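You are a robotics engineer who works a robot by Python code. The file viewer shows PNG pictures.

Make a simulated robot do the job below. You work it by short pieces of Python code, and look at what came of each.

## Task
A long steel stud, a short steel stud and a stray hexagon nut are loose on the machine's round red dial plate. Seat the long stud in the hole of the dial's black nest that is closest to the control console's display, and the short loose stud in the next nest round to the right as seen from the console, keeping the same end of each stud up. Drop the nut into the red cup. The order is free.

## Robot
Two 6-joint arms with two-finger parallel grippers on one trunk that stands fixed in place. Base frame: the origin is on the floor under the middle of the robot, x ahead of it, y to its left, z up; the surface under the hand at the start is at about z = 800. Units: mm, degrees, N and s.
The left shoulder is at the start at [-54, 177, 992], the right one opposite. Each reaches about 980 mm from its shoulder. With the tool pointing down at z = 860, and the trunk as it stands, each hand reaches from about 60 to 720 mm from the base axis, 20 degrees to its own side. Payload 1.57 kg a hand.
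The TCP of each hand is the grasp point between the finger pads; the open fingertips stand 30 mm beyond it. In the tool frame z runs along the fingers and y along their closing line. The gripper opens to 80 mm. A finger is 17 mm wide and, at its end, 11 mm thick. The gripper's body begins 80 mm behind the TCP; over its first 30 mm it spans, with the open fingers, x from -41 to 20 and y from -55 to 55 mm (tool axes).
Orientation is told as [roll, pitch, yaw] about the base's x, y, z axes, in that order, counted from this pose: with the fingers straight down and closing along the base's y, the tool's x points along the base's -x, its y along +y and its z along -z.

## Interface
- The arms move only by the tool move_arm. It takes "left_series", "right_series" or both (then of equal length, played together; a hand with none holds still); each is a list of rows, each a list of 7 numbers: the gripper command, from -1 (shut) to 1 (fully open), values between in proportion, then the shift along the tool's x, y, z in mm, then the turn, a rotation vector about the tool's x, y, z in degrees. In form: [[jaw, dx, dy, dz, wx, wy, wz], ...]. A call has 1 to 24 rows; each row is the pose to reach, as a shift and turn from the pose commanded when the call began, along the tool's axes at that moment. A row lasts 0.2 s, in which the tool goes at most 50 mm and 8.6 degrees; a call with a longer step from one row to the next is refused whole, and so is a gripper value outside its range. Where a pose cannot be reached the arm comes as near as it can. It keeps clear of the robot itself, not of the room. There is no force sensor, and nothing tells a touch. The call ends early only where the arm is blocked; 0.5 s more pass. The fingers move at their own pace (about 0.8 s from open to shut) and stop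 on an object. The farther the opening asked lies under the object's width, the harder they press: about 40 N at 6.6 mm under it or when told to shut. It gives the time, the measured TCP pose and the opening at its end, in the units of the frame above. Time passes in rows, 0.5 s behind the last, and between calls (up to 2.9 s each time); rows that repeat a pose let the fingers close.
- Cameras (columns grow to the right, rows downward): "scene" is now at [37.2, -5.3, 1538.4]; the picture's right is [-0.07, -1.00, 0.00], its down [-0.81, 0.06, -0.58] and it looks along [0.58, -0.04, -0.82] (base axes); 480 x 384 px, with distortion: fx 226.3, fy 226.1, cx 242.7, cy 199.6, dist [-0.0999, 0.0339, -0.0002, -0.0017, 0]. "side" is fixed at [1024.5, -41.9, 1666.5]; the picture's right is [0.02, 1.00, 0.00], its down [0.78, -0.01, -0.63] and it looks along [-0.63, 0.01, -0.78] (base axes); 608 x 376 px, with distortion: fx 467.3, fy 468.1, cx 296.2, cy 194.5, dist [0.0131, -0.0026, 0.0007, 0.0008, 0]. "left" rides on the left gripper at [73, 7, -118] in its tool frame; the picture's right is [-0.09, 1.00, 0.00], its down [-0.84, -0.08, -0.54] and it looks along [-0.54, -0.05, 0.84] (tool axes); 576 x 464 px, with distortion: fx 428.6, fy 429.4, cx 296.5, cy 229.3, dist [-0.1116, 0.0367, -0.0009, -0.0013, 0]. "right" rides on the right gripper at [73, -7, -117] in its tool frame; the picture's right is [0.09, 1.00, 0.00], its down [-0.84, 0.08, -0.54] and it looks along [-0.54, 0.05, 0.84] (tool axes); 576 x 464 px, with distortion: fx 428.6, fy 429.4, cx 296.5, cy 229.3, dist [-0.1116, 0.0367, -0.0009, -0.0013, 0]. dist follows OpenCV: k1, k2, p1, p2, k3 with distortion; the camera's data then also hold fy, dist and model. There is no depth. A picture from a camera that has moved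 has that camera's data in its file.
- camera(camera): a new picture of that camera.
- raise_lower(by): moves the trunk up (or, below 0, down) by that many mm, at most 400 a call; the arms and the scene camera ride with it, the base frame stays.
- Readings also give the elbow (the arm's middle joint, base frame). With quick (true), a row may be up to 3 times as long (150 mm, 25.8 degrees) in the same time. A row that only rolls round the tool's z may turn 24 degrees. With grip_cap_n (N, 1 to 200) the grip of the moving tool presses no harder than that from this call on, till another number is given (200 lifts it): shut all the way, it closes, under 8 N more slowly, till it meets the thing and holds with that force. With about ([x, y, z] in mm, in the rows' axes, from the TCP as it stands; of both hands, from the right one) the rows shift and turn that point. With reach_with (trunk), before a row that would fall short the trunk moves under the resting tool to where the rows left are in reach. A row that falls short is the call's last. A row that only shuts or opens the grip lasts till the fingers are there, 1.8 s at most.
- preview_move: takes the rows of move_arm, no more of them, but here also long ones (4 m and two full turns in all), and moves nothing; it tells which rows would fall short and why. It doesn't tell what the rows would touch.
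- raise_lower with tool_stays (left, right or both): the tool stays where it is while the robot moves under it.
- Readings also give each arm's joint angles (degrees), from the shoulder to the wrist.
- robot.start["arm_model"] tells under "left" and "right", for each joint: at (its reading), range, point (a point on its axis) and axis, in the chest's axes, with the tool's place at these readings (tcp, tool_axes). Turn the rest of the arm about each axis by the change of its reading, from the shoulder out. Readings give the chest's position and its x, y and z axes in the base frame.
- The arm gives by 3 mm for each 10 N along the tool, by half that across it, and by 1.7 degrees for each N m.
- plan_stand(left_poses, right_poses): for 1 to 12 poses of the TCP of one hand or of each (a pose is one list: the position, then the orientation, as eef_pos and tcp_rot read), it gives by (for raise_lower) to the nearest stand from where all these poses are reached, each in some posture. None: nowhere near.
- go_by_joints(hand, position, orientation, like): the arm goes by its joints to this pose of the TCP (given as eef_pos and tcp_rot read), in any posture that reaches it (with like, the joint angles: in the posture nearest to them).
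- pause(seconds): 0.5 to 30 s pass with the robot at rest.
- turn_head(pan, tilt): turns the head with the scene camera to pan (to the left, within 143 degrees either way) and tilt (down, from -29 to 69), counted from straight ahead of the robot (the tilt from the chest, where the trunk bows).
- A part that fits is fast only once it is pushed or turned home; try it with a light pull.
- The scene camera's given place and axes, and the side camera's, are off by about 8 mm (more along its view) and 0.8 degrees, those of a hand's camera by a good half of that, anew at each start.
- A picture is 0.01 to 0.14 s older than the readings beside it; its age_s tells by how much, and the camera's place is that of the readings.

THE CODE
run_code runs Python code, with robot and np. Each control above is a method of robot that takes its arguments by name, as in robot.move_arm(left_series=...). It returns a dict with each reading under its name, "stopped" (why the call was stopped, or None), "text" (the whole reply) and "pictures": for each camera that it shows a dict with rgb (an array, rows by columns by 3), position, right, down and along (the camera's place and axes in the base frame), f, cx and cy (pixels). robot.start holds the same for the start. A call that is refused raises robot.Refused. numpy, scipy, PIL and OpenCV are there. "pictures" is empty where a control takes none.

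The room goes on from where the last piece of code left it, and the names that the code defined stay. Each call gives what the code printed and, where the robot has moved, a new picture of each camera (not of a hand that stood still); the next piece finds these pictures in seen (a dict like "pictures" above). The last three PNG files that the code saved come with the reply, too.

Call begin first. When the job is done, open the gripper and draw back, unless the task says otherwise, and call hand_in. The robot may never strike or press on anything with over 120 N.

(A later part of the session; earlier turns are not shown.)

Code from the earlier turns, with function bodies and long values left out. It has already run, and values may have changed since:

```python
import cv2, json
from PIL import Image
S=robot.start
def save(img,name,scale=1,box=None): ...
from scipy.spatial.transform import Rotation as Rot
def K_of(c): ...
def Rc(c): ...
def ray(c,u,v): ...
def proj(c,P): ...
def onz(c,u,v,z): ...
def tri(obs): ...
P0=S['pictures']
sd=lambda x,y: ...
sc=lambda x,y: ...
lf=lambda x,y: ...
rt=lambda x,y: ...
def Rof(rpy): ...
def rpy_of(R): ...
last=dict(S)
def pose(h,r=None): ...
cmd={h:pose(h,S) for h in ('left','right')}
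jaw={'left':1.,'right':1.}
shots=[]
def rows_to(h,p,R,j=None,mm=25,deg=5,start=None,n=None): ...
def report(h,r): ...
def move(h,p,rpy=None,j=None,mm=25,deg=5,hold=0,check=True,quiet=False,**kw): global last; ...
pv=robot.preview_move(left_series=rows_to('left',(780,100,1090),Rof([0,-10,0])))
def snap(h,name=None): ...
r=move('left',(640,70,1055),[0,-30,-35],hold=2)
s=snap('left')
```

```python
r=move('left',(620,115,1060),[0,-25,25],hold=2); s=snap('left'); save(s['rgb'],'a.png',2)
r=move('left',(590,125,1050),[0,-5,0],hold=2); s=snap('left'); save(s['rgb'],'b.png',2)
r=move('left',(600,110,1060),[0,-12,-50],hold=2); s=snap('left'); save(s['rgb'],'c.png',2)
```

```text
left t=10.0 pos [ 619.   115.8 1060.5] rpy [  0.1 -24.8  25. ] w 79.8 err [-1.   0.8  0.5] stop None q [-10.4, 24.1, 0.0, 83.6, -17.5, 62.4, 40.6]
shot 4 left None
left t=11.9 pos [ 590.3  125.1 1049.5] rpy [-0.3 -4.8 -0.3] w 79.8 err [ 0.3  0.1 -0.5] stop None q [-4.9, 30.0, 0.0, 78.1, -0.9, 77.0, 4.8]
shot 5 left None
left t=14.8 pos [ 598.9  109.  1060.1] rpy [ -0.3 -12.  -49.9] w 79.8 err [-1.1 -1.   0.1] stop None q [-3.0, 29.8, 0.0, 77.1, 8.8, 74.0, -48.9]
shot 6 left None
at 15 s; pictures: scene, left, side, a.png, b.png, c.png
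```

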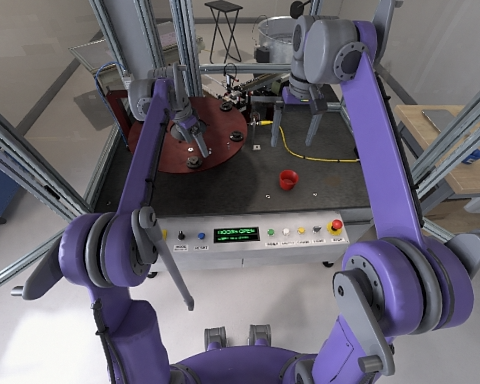

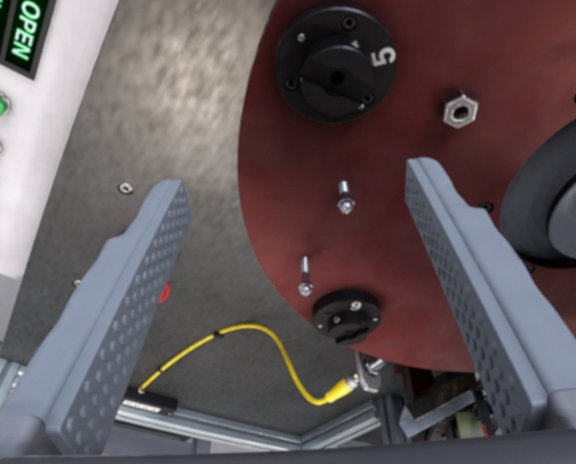

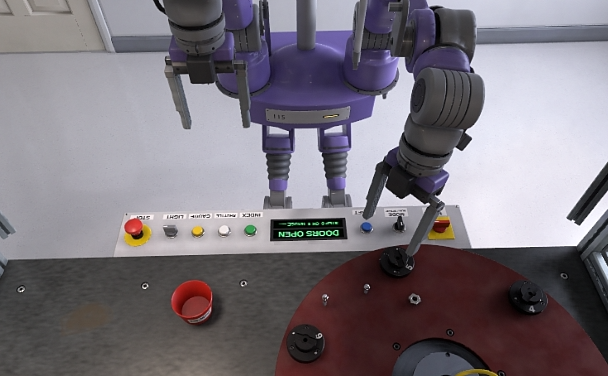

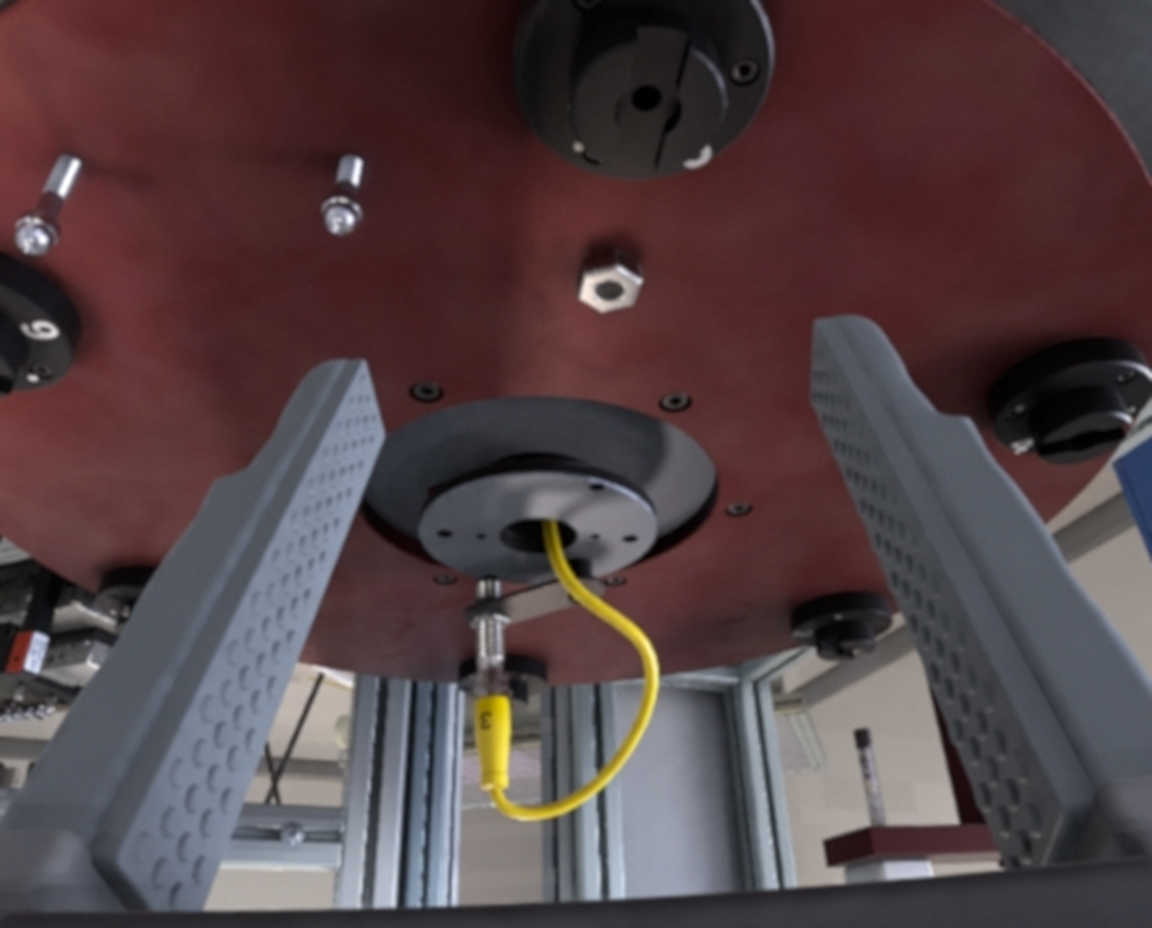

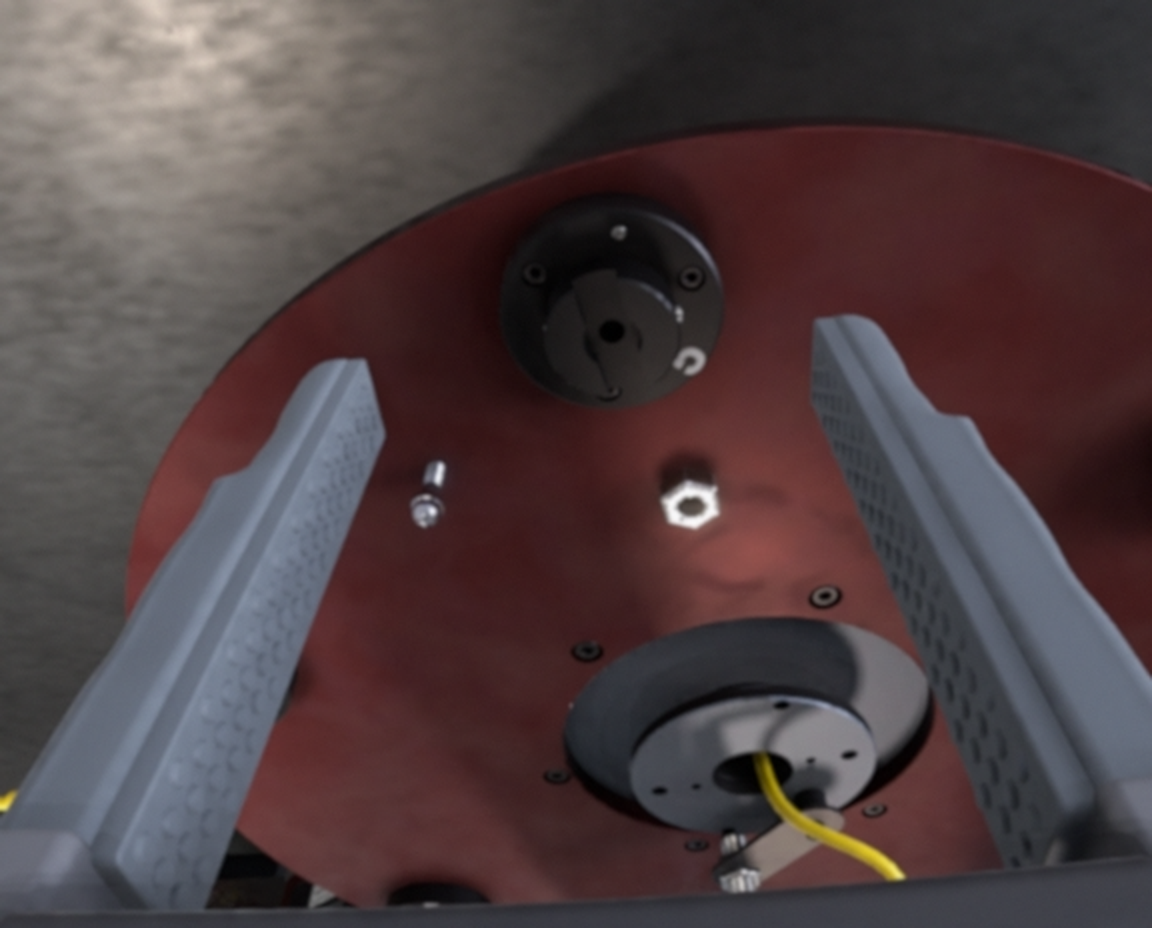

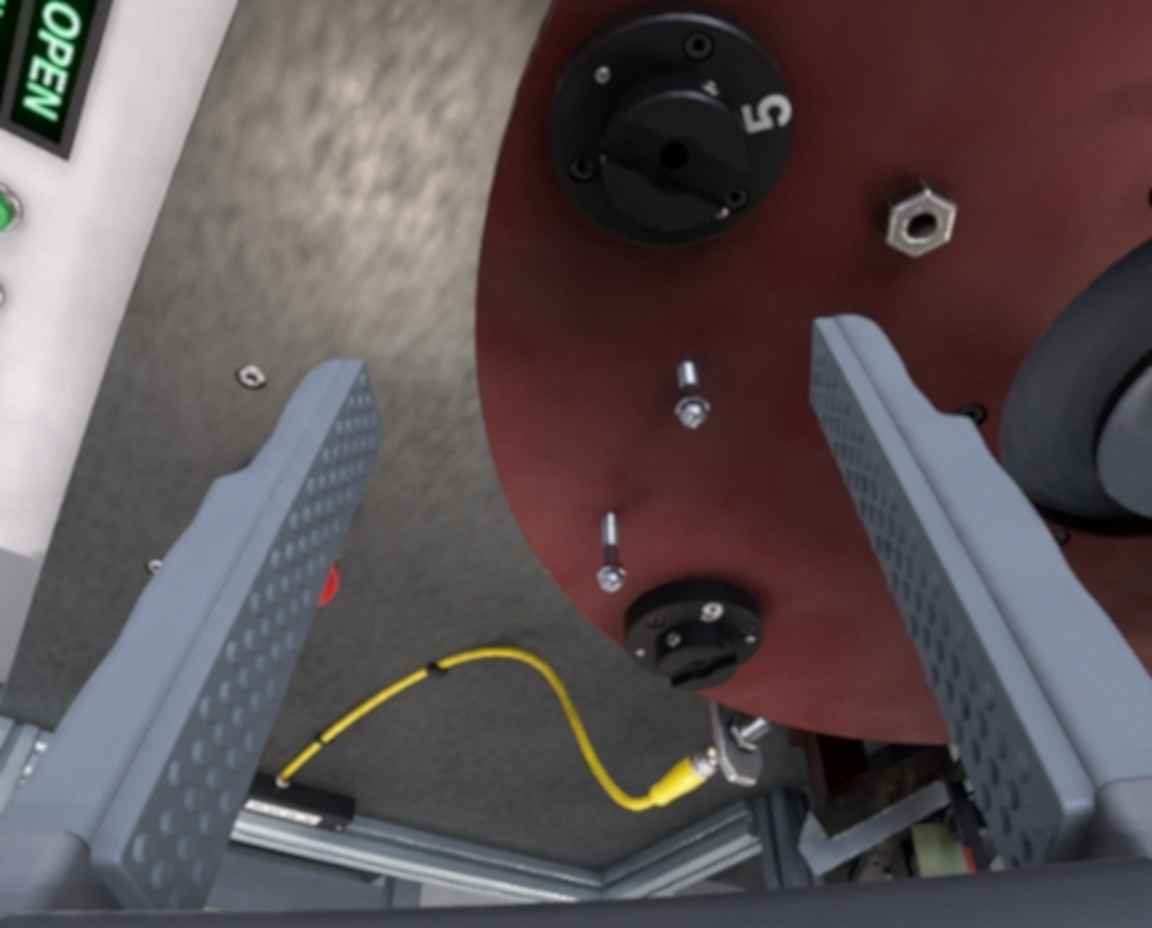

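```python
from scipy.optimize import least_squares
sL0=dict(P0['left']); sL0.update(hand='left',tp=pose('left',S)[0],tR=pose('left',S)[1]); 
sR0=dict(P0['right']); sR0.update(hand='right',tp=pose('right',S)[0],tR=pose('right',S)[1])
extra={'L0':sL0,'R0':sR0}
def SH(k): return extra[k] if isinstance(k,str) else shots[k]
OBS={
'L0':dict(h5=(500,354),nut=(558,461),d1=(505,567),d2=(653,528),d3=(760,606),d4=(718,705),d6=(491,668),n5a=(459,324),n5b=(542,326),n5p=(502,302),k1=(557,673),k2=(630,603),k3=(682,645),bolt=(85,207)),
0:dict(h5=(696,251),nut=(749,406),d1=(645,540),d6=(609,656),d5=(728,719),d4=(888,686),n5a=(630,201),n5b=(765,204),n5p=(706,165),k1=(703,665),k2=(817,585),k3=(872,632),n6q=(357,600)),
1:dict(h5=(957,104),nut=(951,288),d1=(789,430),d2=(1037,377),d3=(1126,468),d6=(721,545),d5=(832,602),n5a=(879,34),n5b=(1048,44),k1=(829,558),n6s=(410,466),n6a=(399,439),n6q=(458,500)),
2:dict(d1=(826,191),d6=(728,317),n6s=(345,255),n6a=(327,219),n6p=(265,245),n6q=(412,286),k2=(1044,256),k3=(1079,301),nut=(1082,17)),
3:dict(d1=(930,221),d6=(954,366),k1=(1083,343),n6s=(540,416),n6a=(521,394),n6p=(496,424),n6q=(620,424)),
4:dict(h5=(646,97),nut=(610,289),d1=(427,391),d2=(676,401),d3=(738,509),d4=(614,580),d5=(444,579),n5b=(744,71),k1=(445,533),k2=(597,486),k3=(630,538),n6q=(33,378)),
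5:dict(h5=(611,331),nut=(691,506),d1=(587,651),d2=(825,596),d6=(557,776),d5=(696,846),d4=(874,810),n5a=(535,273),n5b=(692,277),n5p=(619,232),k1=(659,791),k2=(781,705),k3=(849,755)),
6:dict(h5=(675,155),nut=(921,224),n5a=(582,168),n5b=(698,46),n5p=(603,74),n6s=(674,639),n6p=(640,652),n6q=(750,638),bolt=(251,377),d1=(971,414)),
}
for k in OBS:
    s=SH(k); print(k, s['tR'].T@(s['position']-s['tp']), Rot.from_matrix(s['tR'].T@Rc(s).T).as_rotvec(degrees=True))
def px(xy,sc=2): return (np.array(xy,float)+.5)/sc-.5
MOUNT={}
for h in ('left','right'):
    s=SH(h[0].upper()+'0')
    MOUNT[h]=(s['tR'].T@(s['position']-s['tp']), Rot.from_matrix(s['tR'].T@Rc(s).T).as_matrix())
HE={'left':np.zeros(6),'right':np.zeros(6)}
def camof(s,he=None,dp=None):
    h=s['hand']; he=HE[h] if he is None else he
    dp=s.get('dp',np.zeros(6)) if dp is None else dp
    t,M=MOUNT[h]
    tR=Rot.from_rotvec(dp[3:],degrees=True).as_matrix()@s['tR']; tp=s['tp']+dp[:3]
    M2=tR@Rot.from_rotvec(he[3:],degrees=True).as_matrix()@M
    c={k:s[k] for k in ('f','fy','cx','cy','dist','rgb')}
    c.update(position=tp+tR@(t+he[:3]),right=M2[:,0],down=M2[:,1],along=M2[:,2]); return c
def BA(sp=0.4,sr=0.1,spx=0.5,verbose=True):
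    global LM
    keys=list(OBS); names=sorted({n for k in keys for n in OBS[k]})
    names=[n for n in names if sum(n in OBS[k] for k in keys)>=2]
    X0=[tri([(camof(SH(k)),*px(OBS[k][n])) for k in keys if n in OBS[k]])[0] for n in names]
    x0=np.concatenate([HE['left'],HE['right'],np.zeros(6*len(keys)),np.ravel(X0)])
    def f(x,det=False):
        he={'left':x[:6],'right':x[6:12]}; D=x[12:12+6*len(keys)].reshape(-1,6); X=x[12+6*len(keys):].reshape(-1,3)
        res=[x[:12]/np.array([3,3,3,.4,.4,.4]*2),(D/np.array([sp]*3+[sr]*3)).ravel()]; dd={}
        for i,k in enumerate(keys):
            s=SH(k); c=camof(s,he[s['hand']],D[i]); ns=[n for n in OBS[k] if n in names]
            e=np.atleast_2d(proj(c,X[[names.index(n) for n in ns]]))-np.array([px(OBS[k][n]) for n in ns])
            res.append(e.ravel()/spx); dd[k]=dict(zip(ns,e))
        return dd if det else np.concatenate(res)
    sol=least_squares(f,x0,loss='soft_l1',f_scale=2)
    x=sol.x; HE['left']=x[:6];HE['right']=x[6:12]
    D=x[12:12+6*len(keys)].reshape(-1,6); X=x[12+6*len(keys):].reshape(-1,3)
    cov=np.linalg.inv(sol.jac.T@sol.jac); sg=np.sqrt(np.diag(cov))
    LM=dict(zip(names,X))
    dd=f(x,True)
    for i,k in enumerate(keys):
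        SH(k)['dp']=D[i]
        e=np.array(list(dd[k].values()))
        if verbose: print(k,'dp',D[i],'rms %.2f'%np.sqrt((e**2).mean()),{n:v for n,v in dd[k].items() if np.abs(v).max()>1})
    print('HE',HE,sg[:12])
    if verbose:
        for i,n in enumerate(names): print(n,LM[n],sg[12+6*len(keys):].reshape(-1,3)[i])
BA()
```

```text
L0 [  73.5     7.7  -116.92] [-24.59 -27.26  92.39]
0 [  74.4     5.36 -117.16] [-24.78 -27.19  92.44]
1 [  74.11    5.48 -118.3 ] [-24.9  -27.2   92.26]
2 [  73.52    7.09 -117.22] [-24.71 -27.38  92.44]
3 [  75.12    6.4  -116.  ] [-24.83 -27.24  92.37]
4 [  73.25    5.64 -116.35] [-24.65 -27.08  92.4 ]
5 [  73.5     7.35 -117.2 ] [-24.86 -27.15  92.3 ]
6 [  73.43    9.48 -116.16] [-24.72 -27.26  92.57]
L0 dp [-0.14  0.02 -0.03  0.01  0.02  0.04] rms 0.19 {}
0 dp [ 0.06 -0.53 -0.22 -0.04  0.05 -0.05] rms 0.21 {}
1 dp [ 0.01 -0.41  0.32 -0.05 -0.03 -0.02] rms 0.17 {}
2 dp [ 0.1   0.52  0.32  0.01 -0.07  0.03] rms 0.20 {}
3 dp [-0.26 -0.16 -0.63 -0.01  0.12 -0.05] rms 0.16 {}
4 dp [ 0.05 -0.02 -0.15  0.03  0.07 -0.02] rms 0.18 {}
5 dp [-0.03  0.59  0.13  0.06 -0.05  0.13] rms 0.18 {}
6 dp [ 0.21  0.05  0.16 -0.   -0.07 -0.07] rms 0.19 {}
HE {'left': array([0.06, 0.19, 5.51, 0.07, 0.11, 0.21]), 'right': array([-0., -0.,  0., -0., -0., -0.])} [0.95 0.6  1.   0.12 0.12 0.16 3.   3.   3.   0.4  0.4  0.4 ]
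bolt [ 558.65 -148.82  801.01] [1.04 2.68 3.54]
d1 [753.15 107.58 948.2 ] [0.96 0.67 1.71]
d2 [732.52 193.11 948.68] [1.1  0.95 1.89]
d3 [798.03 253.5  947.74] [1.46 1.32 1.96]
d4 [883.47 227.83 946.86] [2.24 1.36 2.1 ]
d5 [902.25 144.24 948.32] [3.48 1.15 2.36]
d6 [834.88  85.62 948.22] [1.65 0.8  1.81]
h5 [609.83 128.44 969.34] [0.48 0.55 1.71]
k1 [825.32 129.49 963.8 ] [1.62 0.85 1.75]
k2 [772.47 177.02 963.82] [1.13 0.93 1.77]
k3 [808.76 205.3  963.77] [1.34 1.1  1.83]
n5a [596.43 110.85 961.62] [0.5  0.53 1.74]
n5b [601.08 148.97 961.82] [0.5  0.59 1.76]
n5p [587.43 132.32 962.55] [0.56 0.56 1.92]
n6a [724.4  -28.06 961.05] [1.31 0.86 1.69]
n6p [732.58 -48.66 961.4 ] [1.34 1.05 1.65]
n6q [763.66 -16.21 961.65] [1.29 0.79 1.63]
n6s [730.75 -25.22 968.34] [1.16 0.82 1.58]
nut [678.67 146.81 957.06] [0.6  0.66 1.7 ]
at 15 s; pictures: none, as the robot has not moved
```

```python
r=robot.camera(camera='left'); print(r['text']); print(r['pictures']['left']['position'],shots[6]['position'])
# variant: base the poses on the camera's told place
for h in ('left',):
    ts=np.array([SH(k)['tR'].T@(SH(k)['position']-SH(k)['tp']) for k in OBS]); print(ts.mean(0),ts.std(0))
    Ms=Rot.from_matrix([SH(k)['tR'].T@Rc(SH(k)).T for k in OBS]).mean().as_matrix()
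    MOUNT[h]=(ts.mean(0),Ms)
for k in OBS:
    s=SH(k); s['tp_r'],s['tR_r']=s['tp'],s['tR']
print('--- readings'); BA(sp=1.,sr=.2,spx=.3,verbose=False)
print(np.array([SH(k)['dp'] for k in OBS]))
def from_cam(s):
    t,M=MOUNT[s['hand']]; U,_,Vt=np.linalg.svd(Rc(s).T@M.T); tR=U@Vt
    return s['position']-tR@t,tR
for k in OBS:
    s=SH(k); s['tp'],s['tR']=from_cam(s)
print('--- camera'); BA(sp=1.,sr=.2,spx=.3,verbose=False)
print(np.array([SH(k)['dp'] for k in OBS]))
```

```text
taken
[ 544.8  188.9 1158.4] [ 544.8  188.9 1158.4]
[  73.85    6.81 -116.91] [0.6  1.31 0.7 ]
--- readings
HE {'left': array([0.21, 0.65, 4.81, 0.08, 0.1 , 0.18]), 'right': array([-0.,  0., -0., -0., -0., -0.])} [1.42 1.03 1.69 0.18 0.18 0.24 3.   3.   3.   0.4  0.4  0.4 ]
[[-0.68 -0.11 -0.11 -0.01  0.02  0.06]
 [ 0.06 -0.74 -0.31  0.01  0.09 -0.02]
 [ 0.2  -0.76  0.52 -0.01  0.02  0.07]
 [ 0.35  0.99  0.53 -0.06 -0.15 -0.06]
 [-0.08 -0.11 -0.67 -0.06  0.12 -0.15]
 [ 0.08 -0.03  0.15  0.1   0.11  0.03]
 [-0.17  0.73  0.15  0.05 -0.02  0.15]
 [ 0.22  0.09 -0.26 -0.02 -0.1  -0.2 ]]
--- camera
HE {'left': array([-0.61,  0.64,  5.28,  0.09, -0.04,  0.32]), 'right': array([-0.,  0.,  0.,  0.,  0., -0.])} [1.43 1.11 1.72 0.18 0.18 0.24 3.   3.   3.   0.4  0.4  0.4 ]
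[[-0.63 -0.09  0.08  0.03 -0.03  0.03]
 [ 0.73  0.4  -0.16 -0.01  0.11  0.01]
 [ 0.81 -0.31 -0.8   0.02  0.14 -0.03]
 [ 0.33  0.61 -0.33 -0.11 -0.09  0.06]
 [ 0.77  0.08  0.21 -0.03  0.07 -0.17]
 [-0.71 -0.22  0.77  0.11 -0.04  0.03]
 [-0.29 -0.23  0.03 -0.01  0.01  0.01]
 [-1.04 -0.21  0.2  -0.06 -0.12 -0.1 ]]
at 15 s; pictures: none, as the robot has not moved
```

```python
def fuse(s):
    if 'tp_r' not in s: s['tp_r'],s['tR_r']=s['tp'],s['tR']
    p,R=from_cam(s)
    s['tp']=(p+s['tp_r'])/2; s['tR']=Rot.from_matrix([R,s['tR_r']]).mean().as_matrix()
MOUNT['right']=(np.array([73.3,-7.,-117.]),MOUNT['right'][1])
for k in OBS: fuse(SH(k))
_snap=snap
def snap(h,name=None):
    s=_snap(h,name)
    if h in ('left','right'): fuse(s)
    return s
r=move('left',(540,270,1130),[0,-10,0],mm=35,deg=7)
r=move('right',(600,-40,1090),[0,-20,10],hold=2); s=snap('right'); save(s['rgb'],'a.png',2)
r=move('right',(640,20,1040),[0,-28,10],hold=2); s=snap('right'); save(s['rgb'],'b.png',2)
r=move('right',(670,-60,1060),[0,-30,45],hold=2); 
if r is not None: s=snap('right'); save(s['rgb'],'c.png',2)
```

```text
left t=16.8 pos [ 539.   269.4 1128.8] rpy [ -0.2 -10.2   0. ] w 79.8 err [-1.  -0.6 -1.2] stop None q [10.8, 18.2, 0.0, 71.2, 3.8, 72.0, -11.4]
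right t=19.0 pos [ 601.   -40.4 1090.3] rpy [  0.3 -20.    9.9] w 79.7 err [ 1.  -0.4  0.3] stop None q [-13.0, 23.4, 0.0, 77.6, -2.9, 62.0, 3.6]
shot 7 right None
right t=20.4 pos [ 639.4   19.4 1039.2] rpy [  0.2 -28.1   9.7] w 79.7 err [-0.6 -0.6 -0.8] stop None q [-17.9, 28.7, 0.0, 86.1, -7.1, 54.5, 10.0]
shot 8 right None
right t=22.6 pos [ 670.1  -60.3 1058.9] rpy [  0.2 -30.2  44.8] w 79.7 err [ 0.1 -0.3 -1.1] stop None q [-3.5, 34.5, 0.0, 78.5, 22.1, 60.3, -48.9]
shot 9 right None
at 23 s; pictures: scene, right, left, side, a.png, b.png, c.png
```

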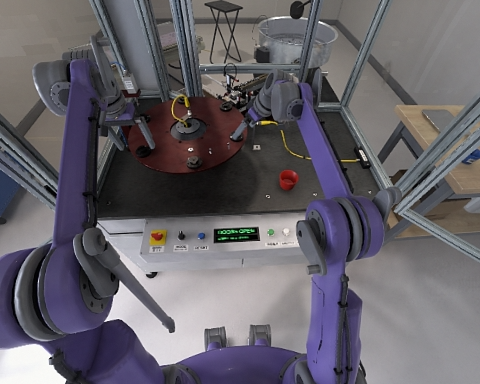

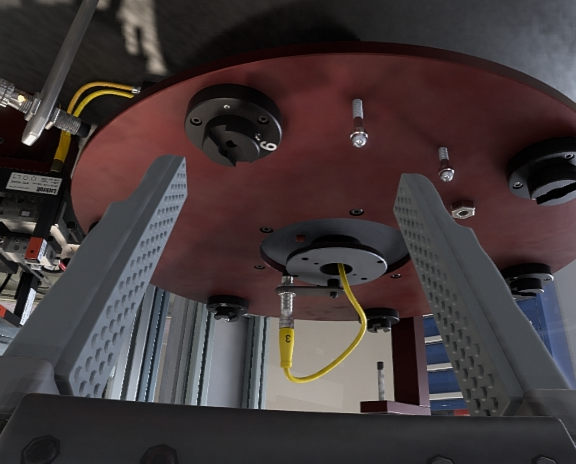

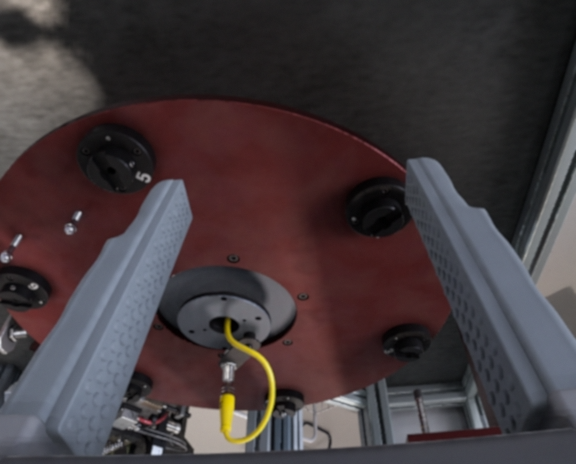

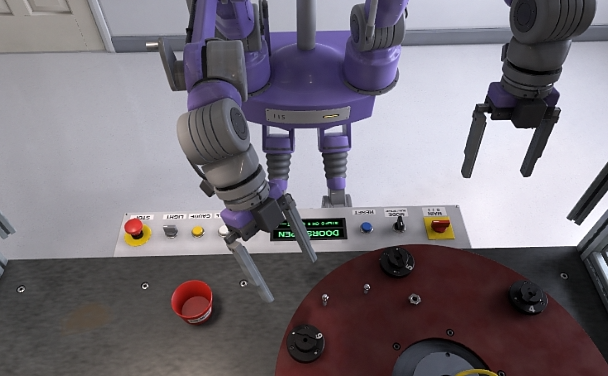

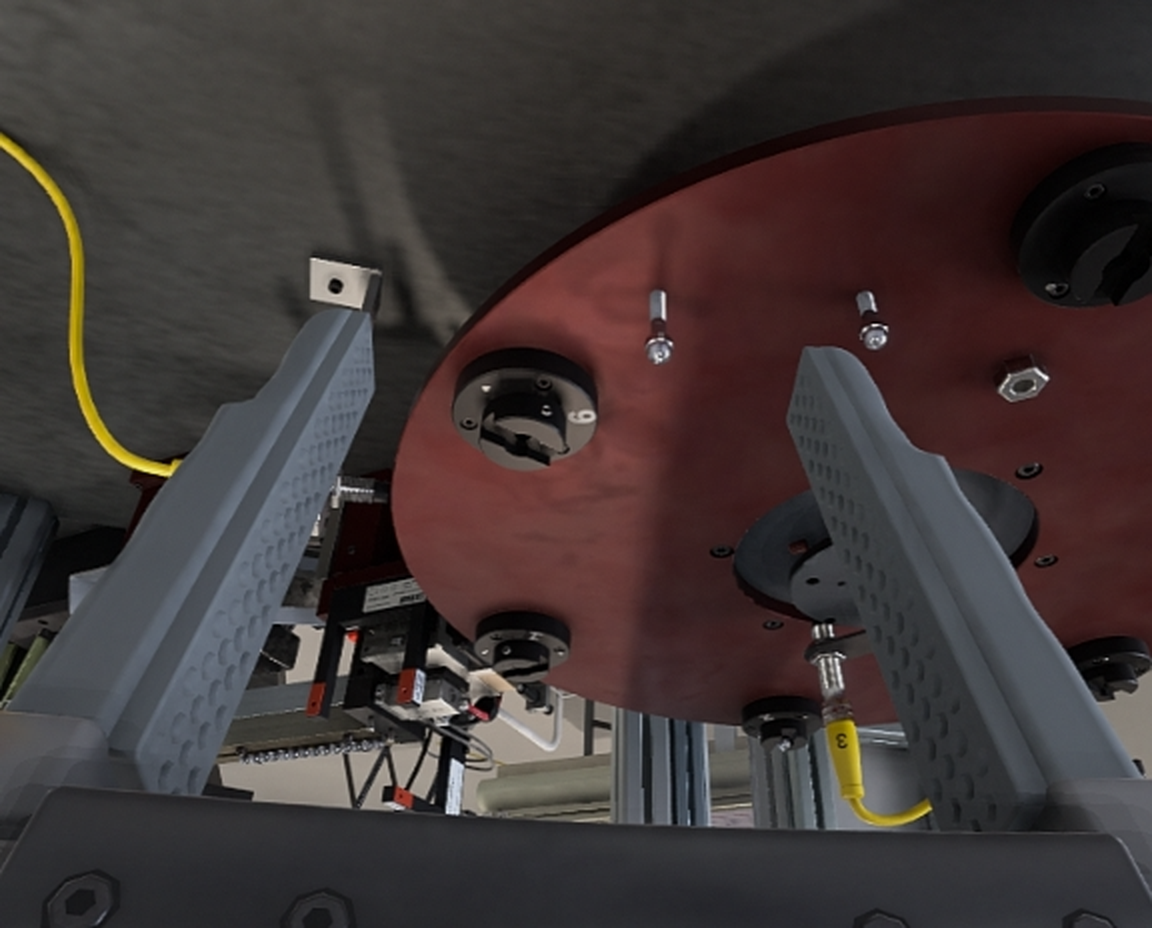

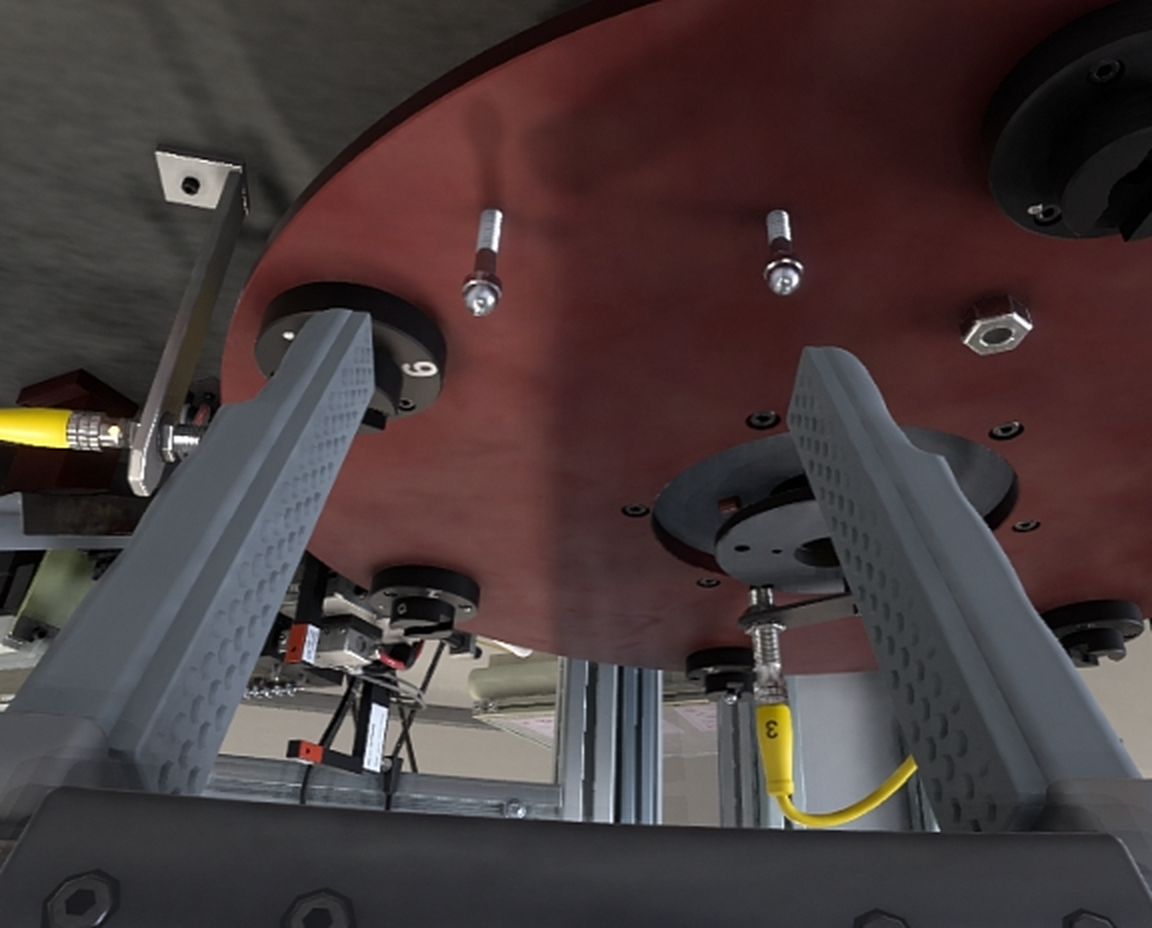

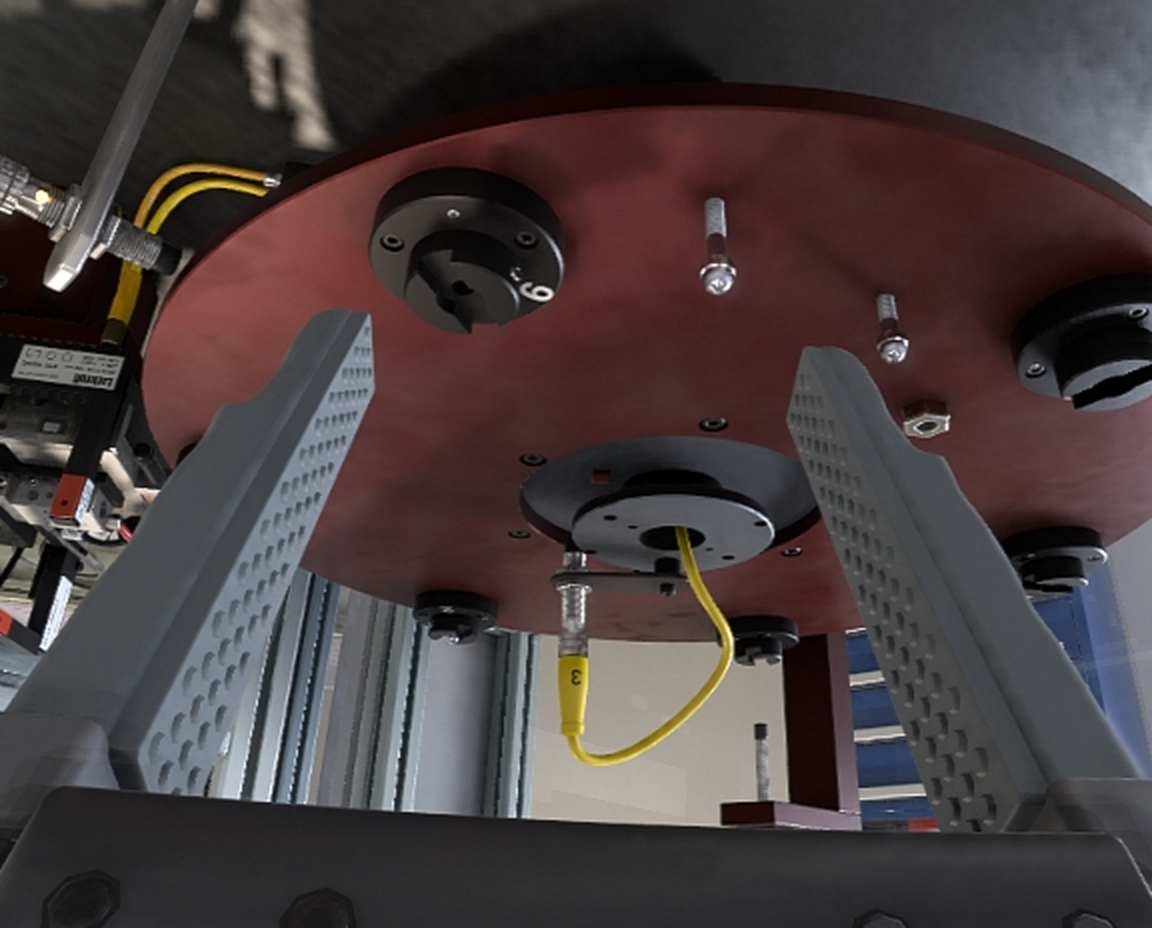

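```python
r=move('right',(645,-85,1065),[0,-20,60],hold=2)
if r is not None: s=snap('right'); save(s['rgb'],'a.png',2)
r=move('right',(660,-40,1060),[0,-28,-15],hold=2)
if r is not None: s=snap('right'); save(s['rgb'],'b.png',2)
r=move('right',(640,-10,1025),[0,-45,20],hold=2)
if r is not None: s=snap('right'); save(s['rgb'],'c.png',2)
```

```text
right t=23.9 pos [ 646.1  -85.9 1064. ] rpy [  0. -20.  60.] w 79.7 err [ 1.1 -0.9 -1. ] stop None q [-2.4, 39.6, 0.0, 70.5, 17.3, 71.6, -61.7]
shot 10 right None
right t=27.6 pos [ 661.5  -39.6 1058.8] rpy [  0.  -28.1 -15.1] w 79.7 err [ 1.5  0.4 -1.2] stop None q [-15.9, 32.1, 0.0, 80.0, -18.8, 58.6, 36.9]
shot 11 right None
right t=29.7 pos [ 640.   -11.  1025.1] rpy [ -0.2 -45.2  19.9] w 79.7 err [ 0.  -1.   0.1] stop None q [-12.4, 19.9, 0.0, 101.0, 6.6, 37.3, -11.8]
shot 12 right None
at 30 s; pictures: scene, right, side, a.png, b.png, c.png
```

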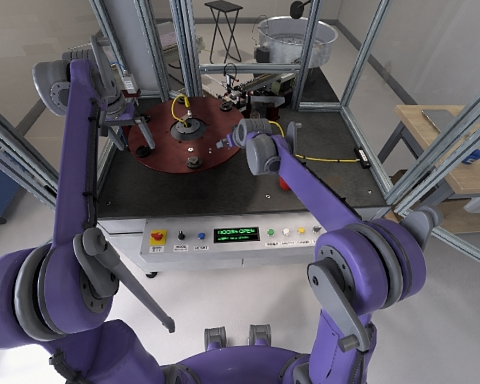

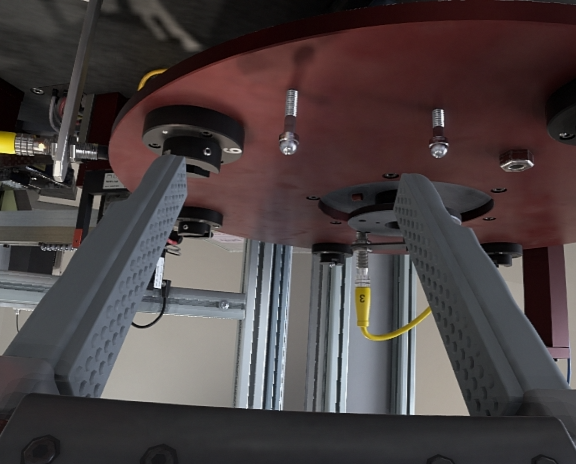

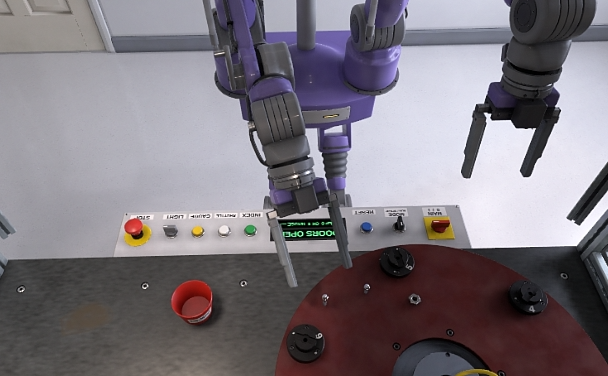

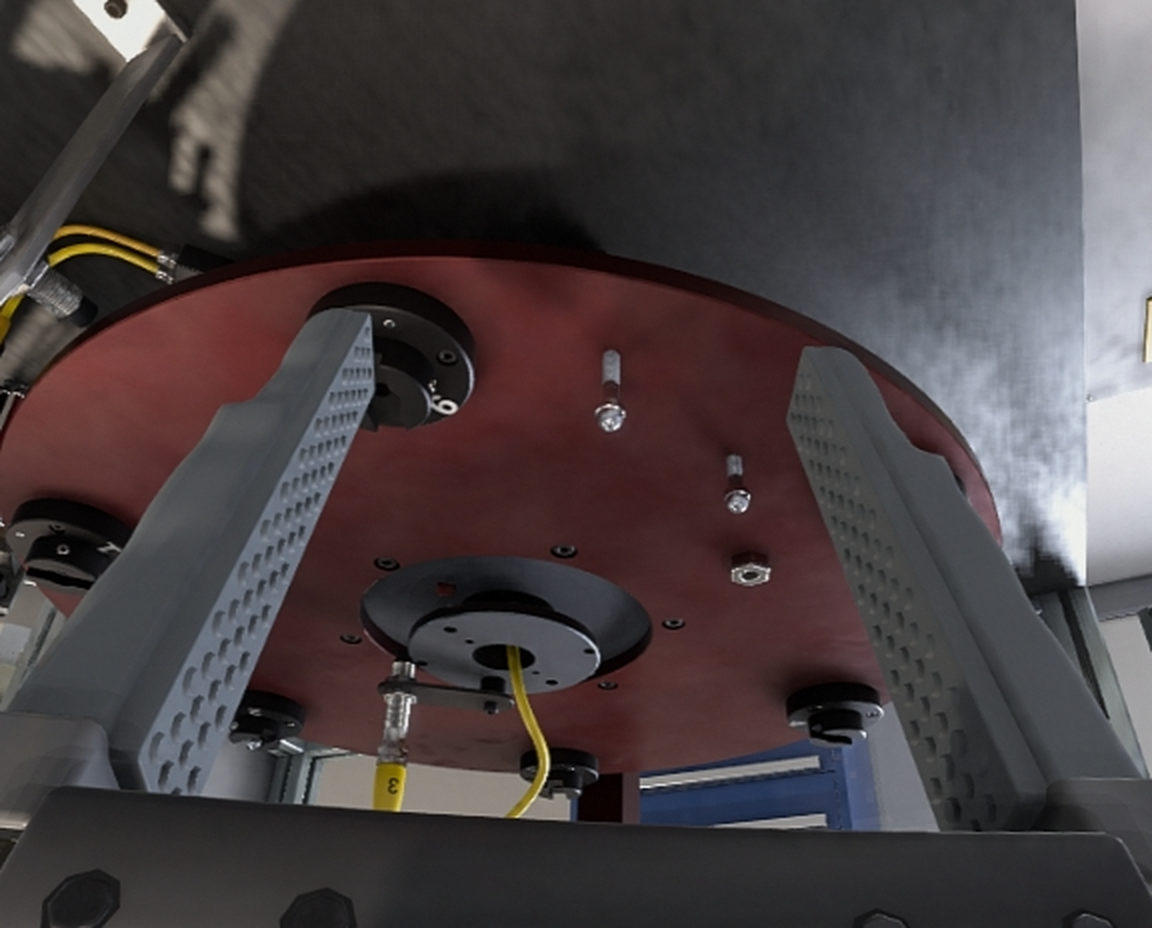

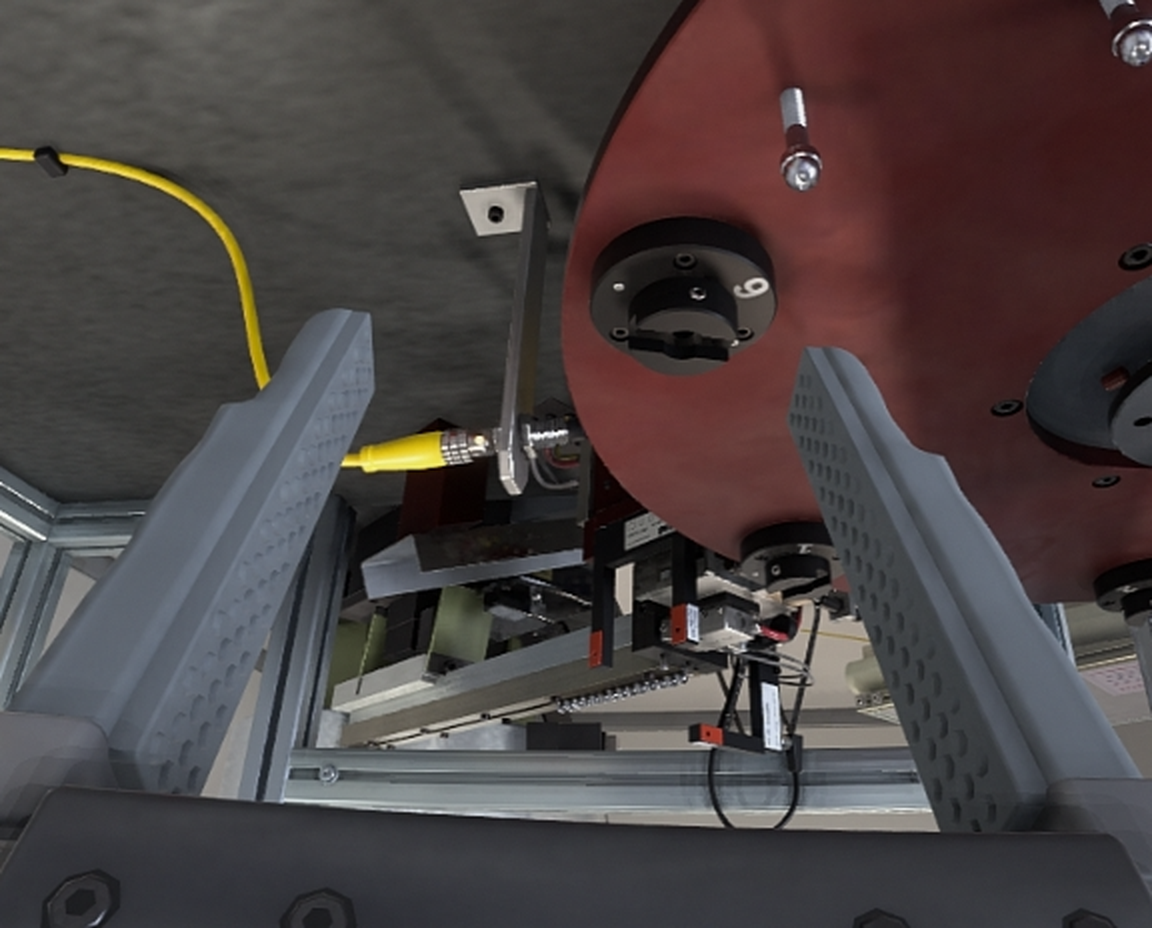

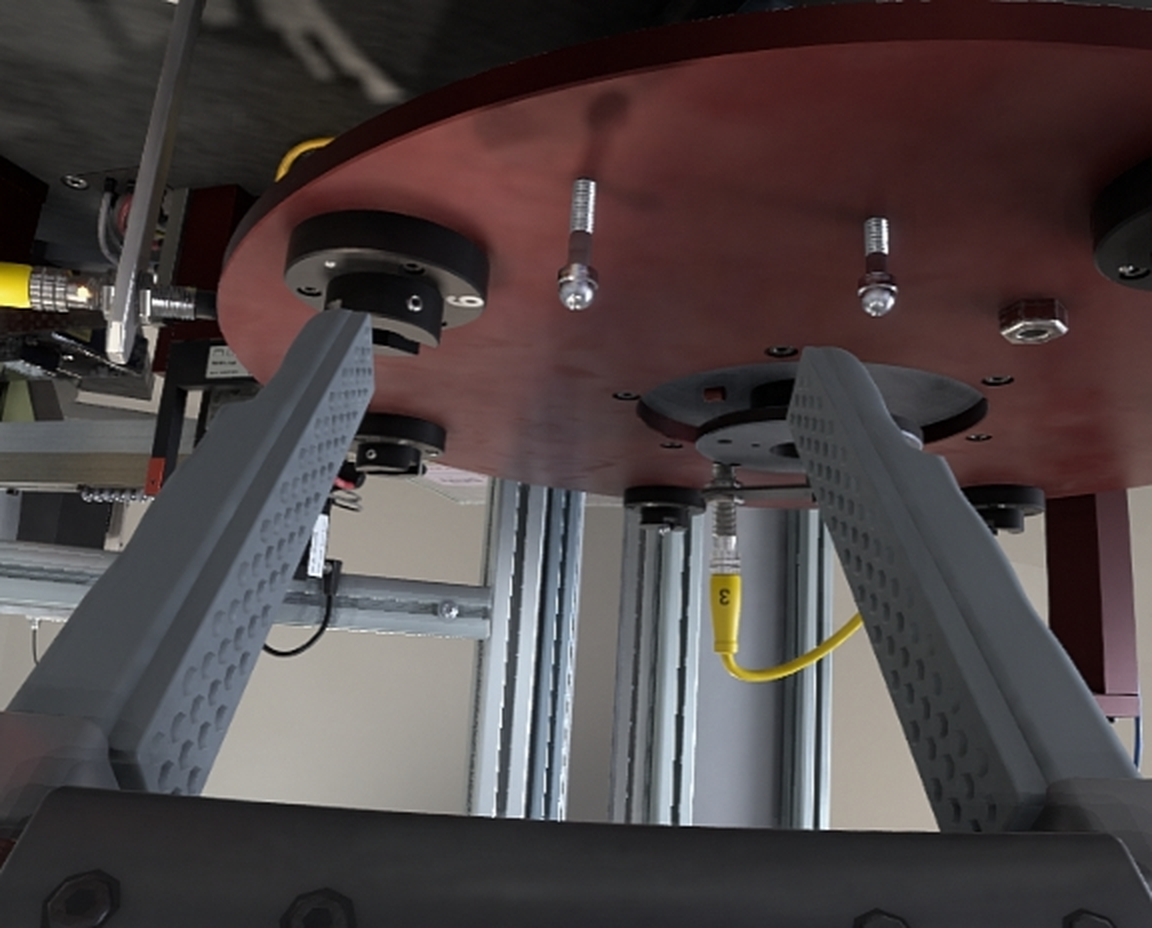

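```python
OBS.update({
'R0':dict(nut=(1107,587),bolt=(591,231),d1=(1134,649),n6a=(788,639),n6b=(735,678),n5a=(1114,461),ang=(581,602)),
7:dict(nut=(1023,384),d1=(0,0),d2=(1029,470),d3=(1046,561),d6=(721,552),d5=(772,624),k1=(813,581),n6s=(546,410),n6a=(543,382),n6b=(469,423),n6p=(486,388),n5a=(1094,191),ang=(336,286),h6=(522,439)),
8:dict(nut=(997,333),d1=(763,419),d2=(1007,430),d3=(1026,526),d6=(636,510),d5=(708,582),k1=(742,548),n6p=(288,335),n5a=(1104,70),ang=(191,185),n6c=(406,404)),
9:dict(nut=(927,425),d1=(712,424),d6=(533,459),d5=(518,534),d3=(791,552),k1=(610,518),k2=(762,524),k3=(728,557),n6a=(526,238),n6b=(392,241),n6p=(453,213),n5a=(1137,312),h6=(461,287)),
10:dict(nut=(751,574),d1=(564,551),d6=(386,564),d5=(350,638),d2=(673,624),d3=(608,685),k1=(450,630),k2=(589,651),k3=(552,682),n6a=(447,357),n6p=(389,323),h6=(383,390)),
11:dict(d1=(1137,256),d6=(1006,408),d5=(1105,482),n6s=(698,293),n6a=(685,260),n6b=(619,333),n6c=(744,333),n6p=(618,287),ang=(495,213)),
12:dict(nut=(1035,330),d1=(781,351),d2=(997,381),d3=(978,438),d6=(626,396),d5=(672,445),k1=(725,441),n6s=(414,302),n6a=(412,266),n6b=(309,290),n6p=(330,264)),
})
del OBS[7]['d1']; del OBS[7]['h6']
fuse(sR0)
BA(sp=.6,sr=.12,spx=.3)
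def crop(s,P,half=40,scale=8,gamma=1.,rot=True):
    u,v=np.round(proj(camof(s),P)).astype(int) if len(P)==3 else P
    img=np.pad(s['rgb'],((half,half),(half,half),(0,0)))[max(v,0):v+2*half,max(u,0):u+2*half]
    img=(255*(img/255.)**gamma).astype(np.uint8)
    return cv2.resize(img,None,fx=scale,fy=scale,interpolation=cv2.INTER_CUBIC),(u-half,v-half)
a,o1=crop(shots[12],(290,122),40,10,.8); b,o2=crop(shots[12],(438,132),40,10,.8); print(o1,o2)
Image.fromarray(np.hstack([a,b])).save('a.png')
a,o1=crop(shots[9],(234,132),50,8,.5); b,o2=crop(shots[11],(341,148),50,8,.5); print(o1,o2)
Image.fromarray(np.hstack([a,b])).save('b.png')
```

```text
L0 dp [-0.54  0.06  0.21 -0.03  0.03  0.02] rms 0.19 {}
0 dp [ 0.41 -0.15 -0.28 -0.03  0.08 -0.02] rms 0.19 {}
1 dp [ 0.42 -0.44 -0.05 -0.02  0.06 -0.03] rms 0.16 {}
2 dp [ 0.25  0.62  0.   -0.07 -0.13  0.07] rms 0.18 {}
3 dp [ 0.46 -0.05 -0.41 -0.01  0.03 -0.08] rms 0.14 {}
4 dp [-0.22 -0.23  0.3   0.06  0.02 -0.  ] rms 0.16 {}
5 dp [-0.14  0.12  0.14  0.01 -0.01  0.07] rms 0.20 {}
6 dp [-0.37  0.07  0.26  0.   -0.11 -0.07] rms 0.22 {}
R0 dp [ 0.4  -0.12 -0.23  0.09 -0.02 -0.08] rms 19.17 {'d1': array([-71.07,   9.58])}
7 dp [-0.01  0.04  0.1  -0.07  0.02 -0.02] rms 0.19 {}
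8 dp [ 0.01  0.09  0.12 -0.01  0.02 -0.03] rms 0.11 {}
9 dp [-0.07  0.17 -0.02  0.01 -0.   -0.03] rms 0.17 {}
10 dp [-0.13  0.03 -0.14  0.03 -0.01 -0.  ] rms 0.20 {}
11 dp [-0.41 -0.34  0.81  0.   -0.01  0.11] rms 0.29 {}
12 dp [-0.04  0.15 -0.84 -0.05  0.04 -0.  ] rms 0.30 {}
HE {'left': array([-0.44,  0.85,  5.56,  0.13, -0.  ,  0.22]), 'right': array([-0.66,  1.17, -0.64, -0.34,  0.37,  0.25])} [0.74 0.6  0.85 0.1  0.1  0.11 0.84 0.68 0.87 0.1  0.1  0.11]
ang [ 845.64 -133.31  806.94] [1.69 0.9  2.17]
bolt [ 560.12 -150.39  799.64] [0.75 0.83 1.78]
d1 [753.86 107.46 949.22] [0.59 0.57 1.19]
d2 [733.77 193.18 949.45] [0.64 0.73 1.24]
d3 [798.23 253.14 949.51] [0.84 0.95 1.29]
d4 [883.89 227.76 948.44] [1.52 0.98 1.48]
d5 [903.34 144.42 949.41] [1.05 0.81 1.28]
d6 [835.39  85.62 949.64] [0.78 0.63 1.22]
h5 [611.03 128.36 969.17] [0.49 0.55 1.19]
h6 [741.88 -36.2  975.84] [1.49 1.31 1.88]
k1 [826.09 129.45 964.88] [0.76 0.67 1.19]
k2 [773.3  176.98 964.78] [0.7  0.71 1.2 ]
k3 [809.69 205.31 964.73] [0.8  0.81 1.22]
n5a [597.58 110.72 961.39] [0.48 0.53 1.18]
n5b [602.22 148.96 961.7 ] [0.51 0.58 1.22]
n5p [588.66 132.22 962.06] [0.53 0.56 1.3 ]
n6a [725.81 -28.41 961.5 ] [0.53 0.54 1.16]
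n6b [756.14 -51.84 961.87] [0.65 0.58 1.19]
n6c [760.18 -13.04 962.49] [2.41 0.56 2.01]
n6p [733.5  -48.61 962.38] [0.55 0.56 1.17]
n6q [764.53 -16.27 962.53] [0.76 0.59 1.22]
n6s [732.12 -25.59 968.78] [0.57 0.54 1.15]
nut [679.81 146.8  957.29] [0.51 0.58 1.18]
(250, 82) (398, 92)
(184, 82) (291, 98)
at 30 s; pictures: a.png, b.png
```

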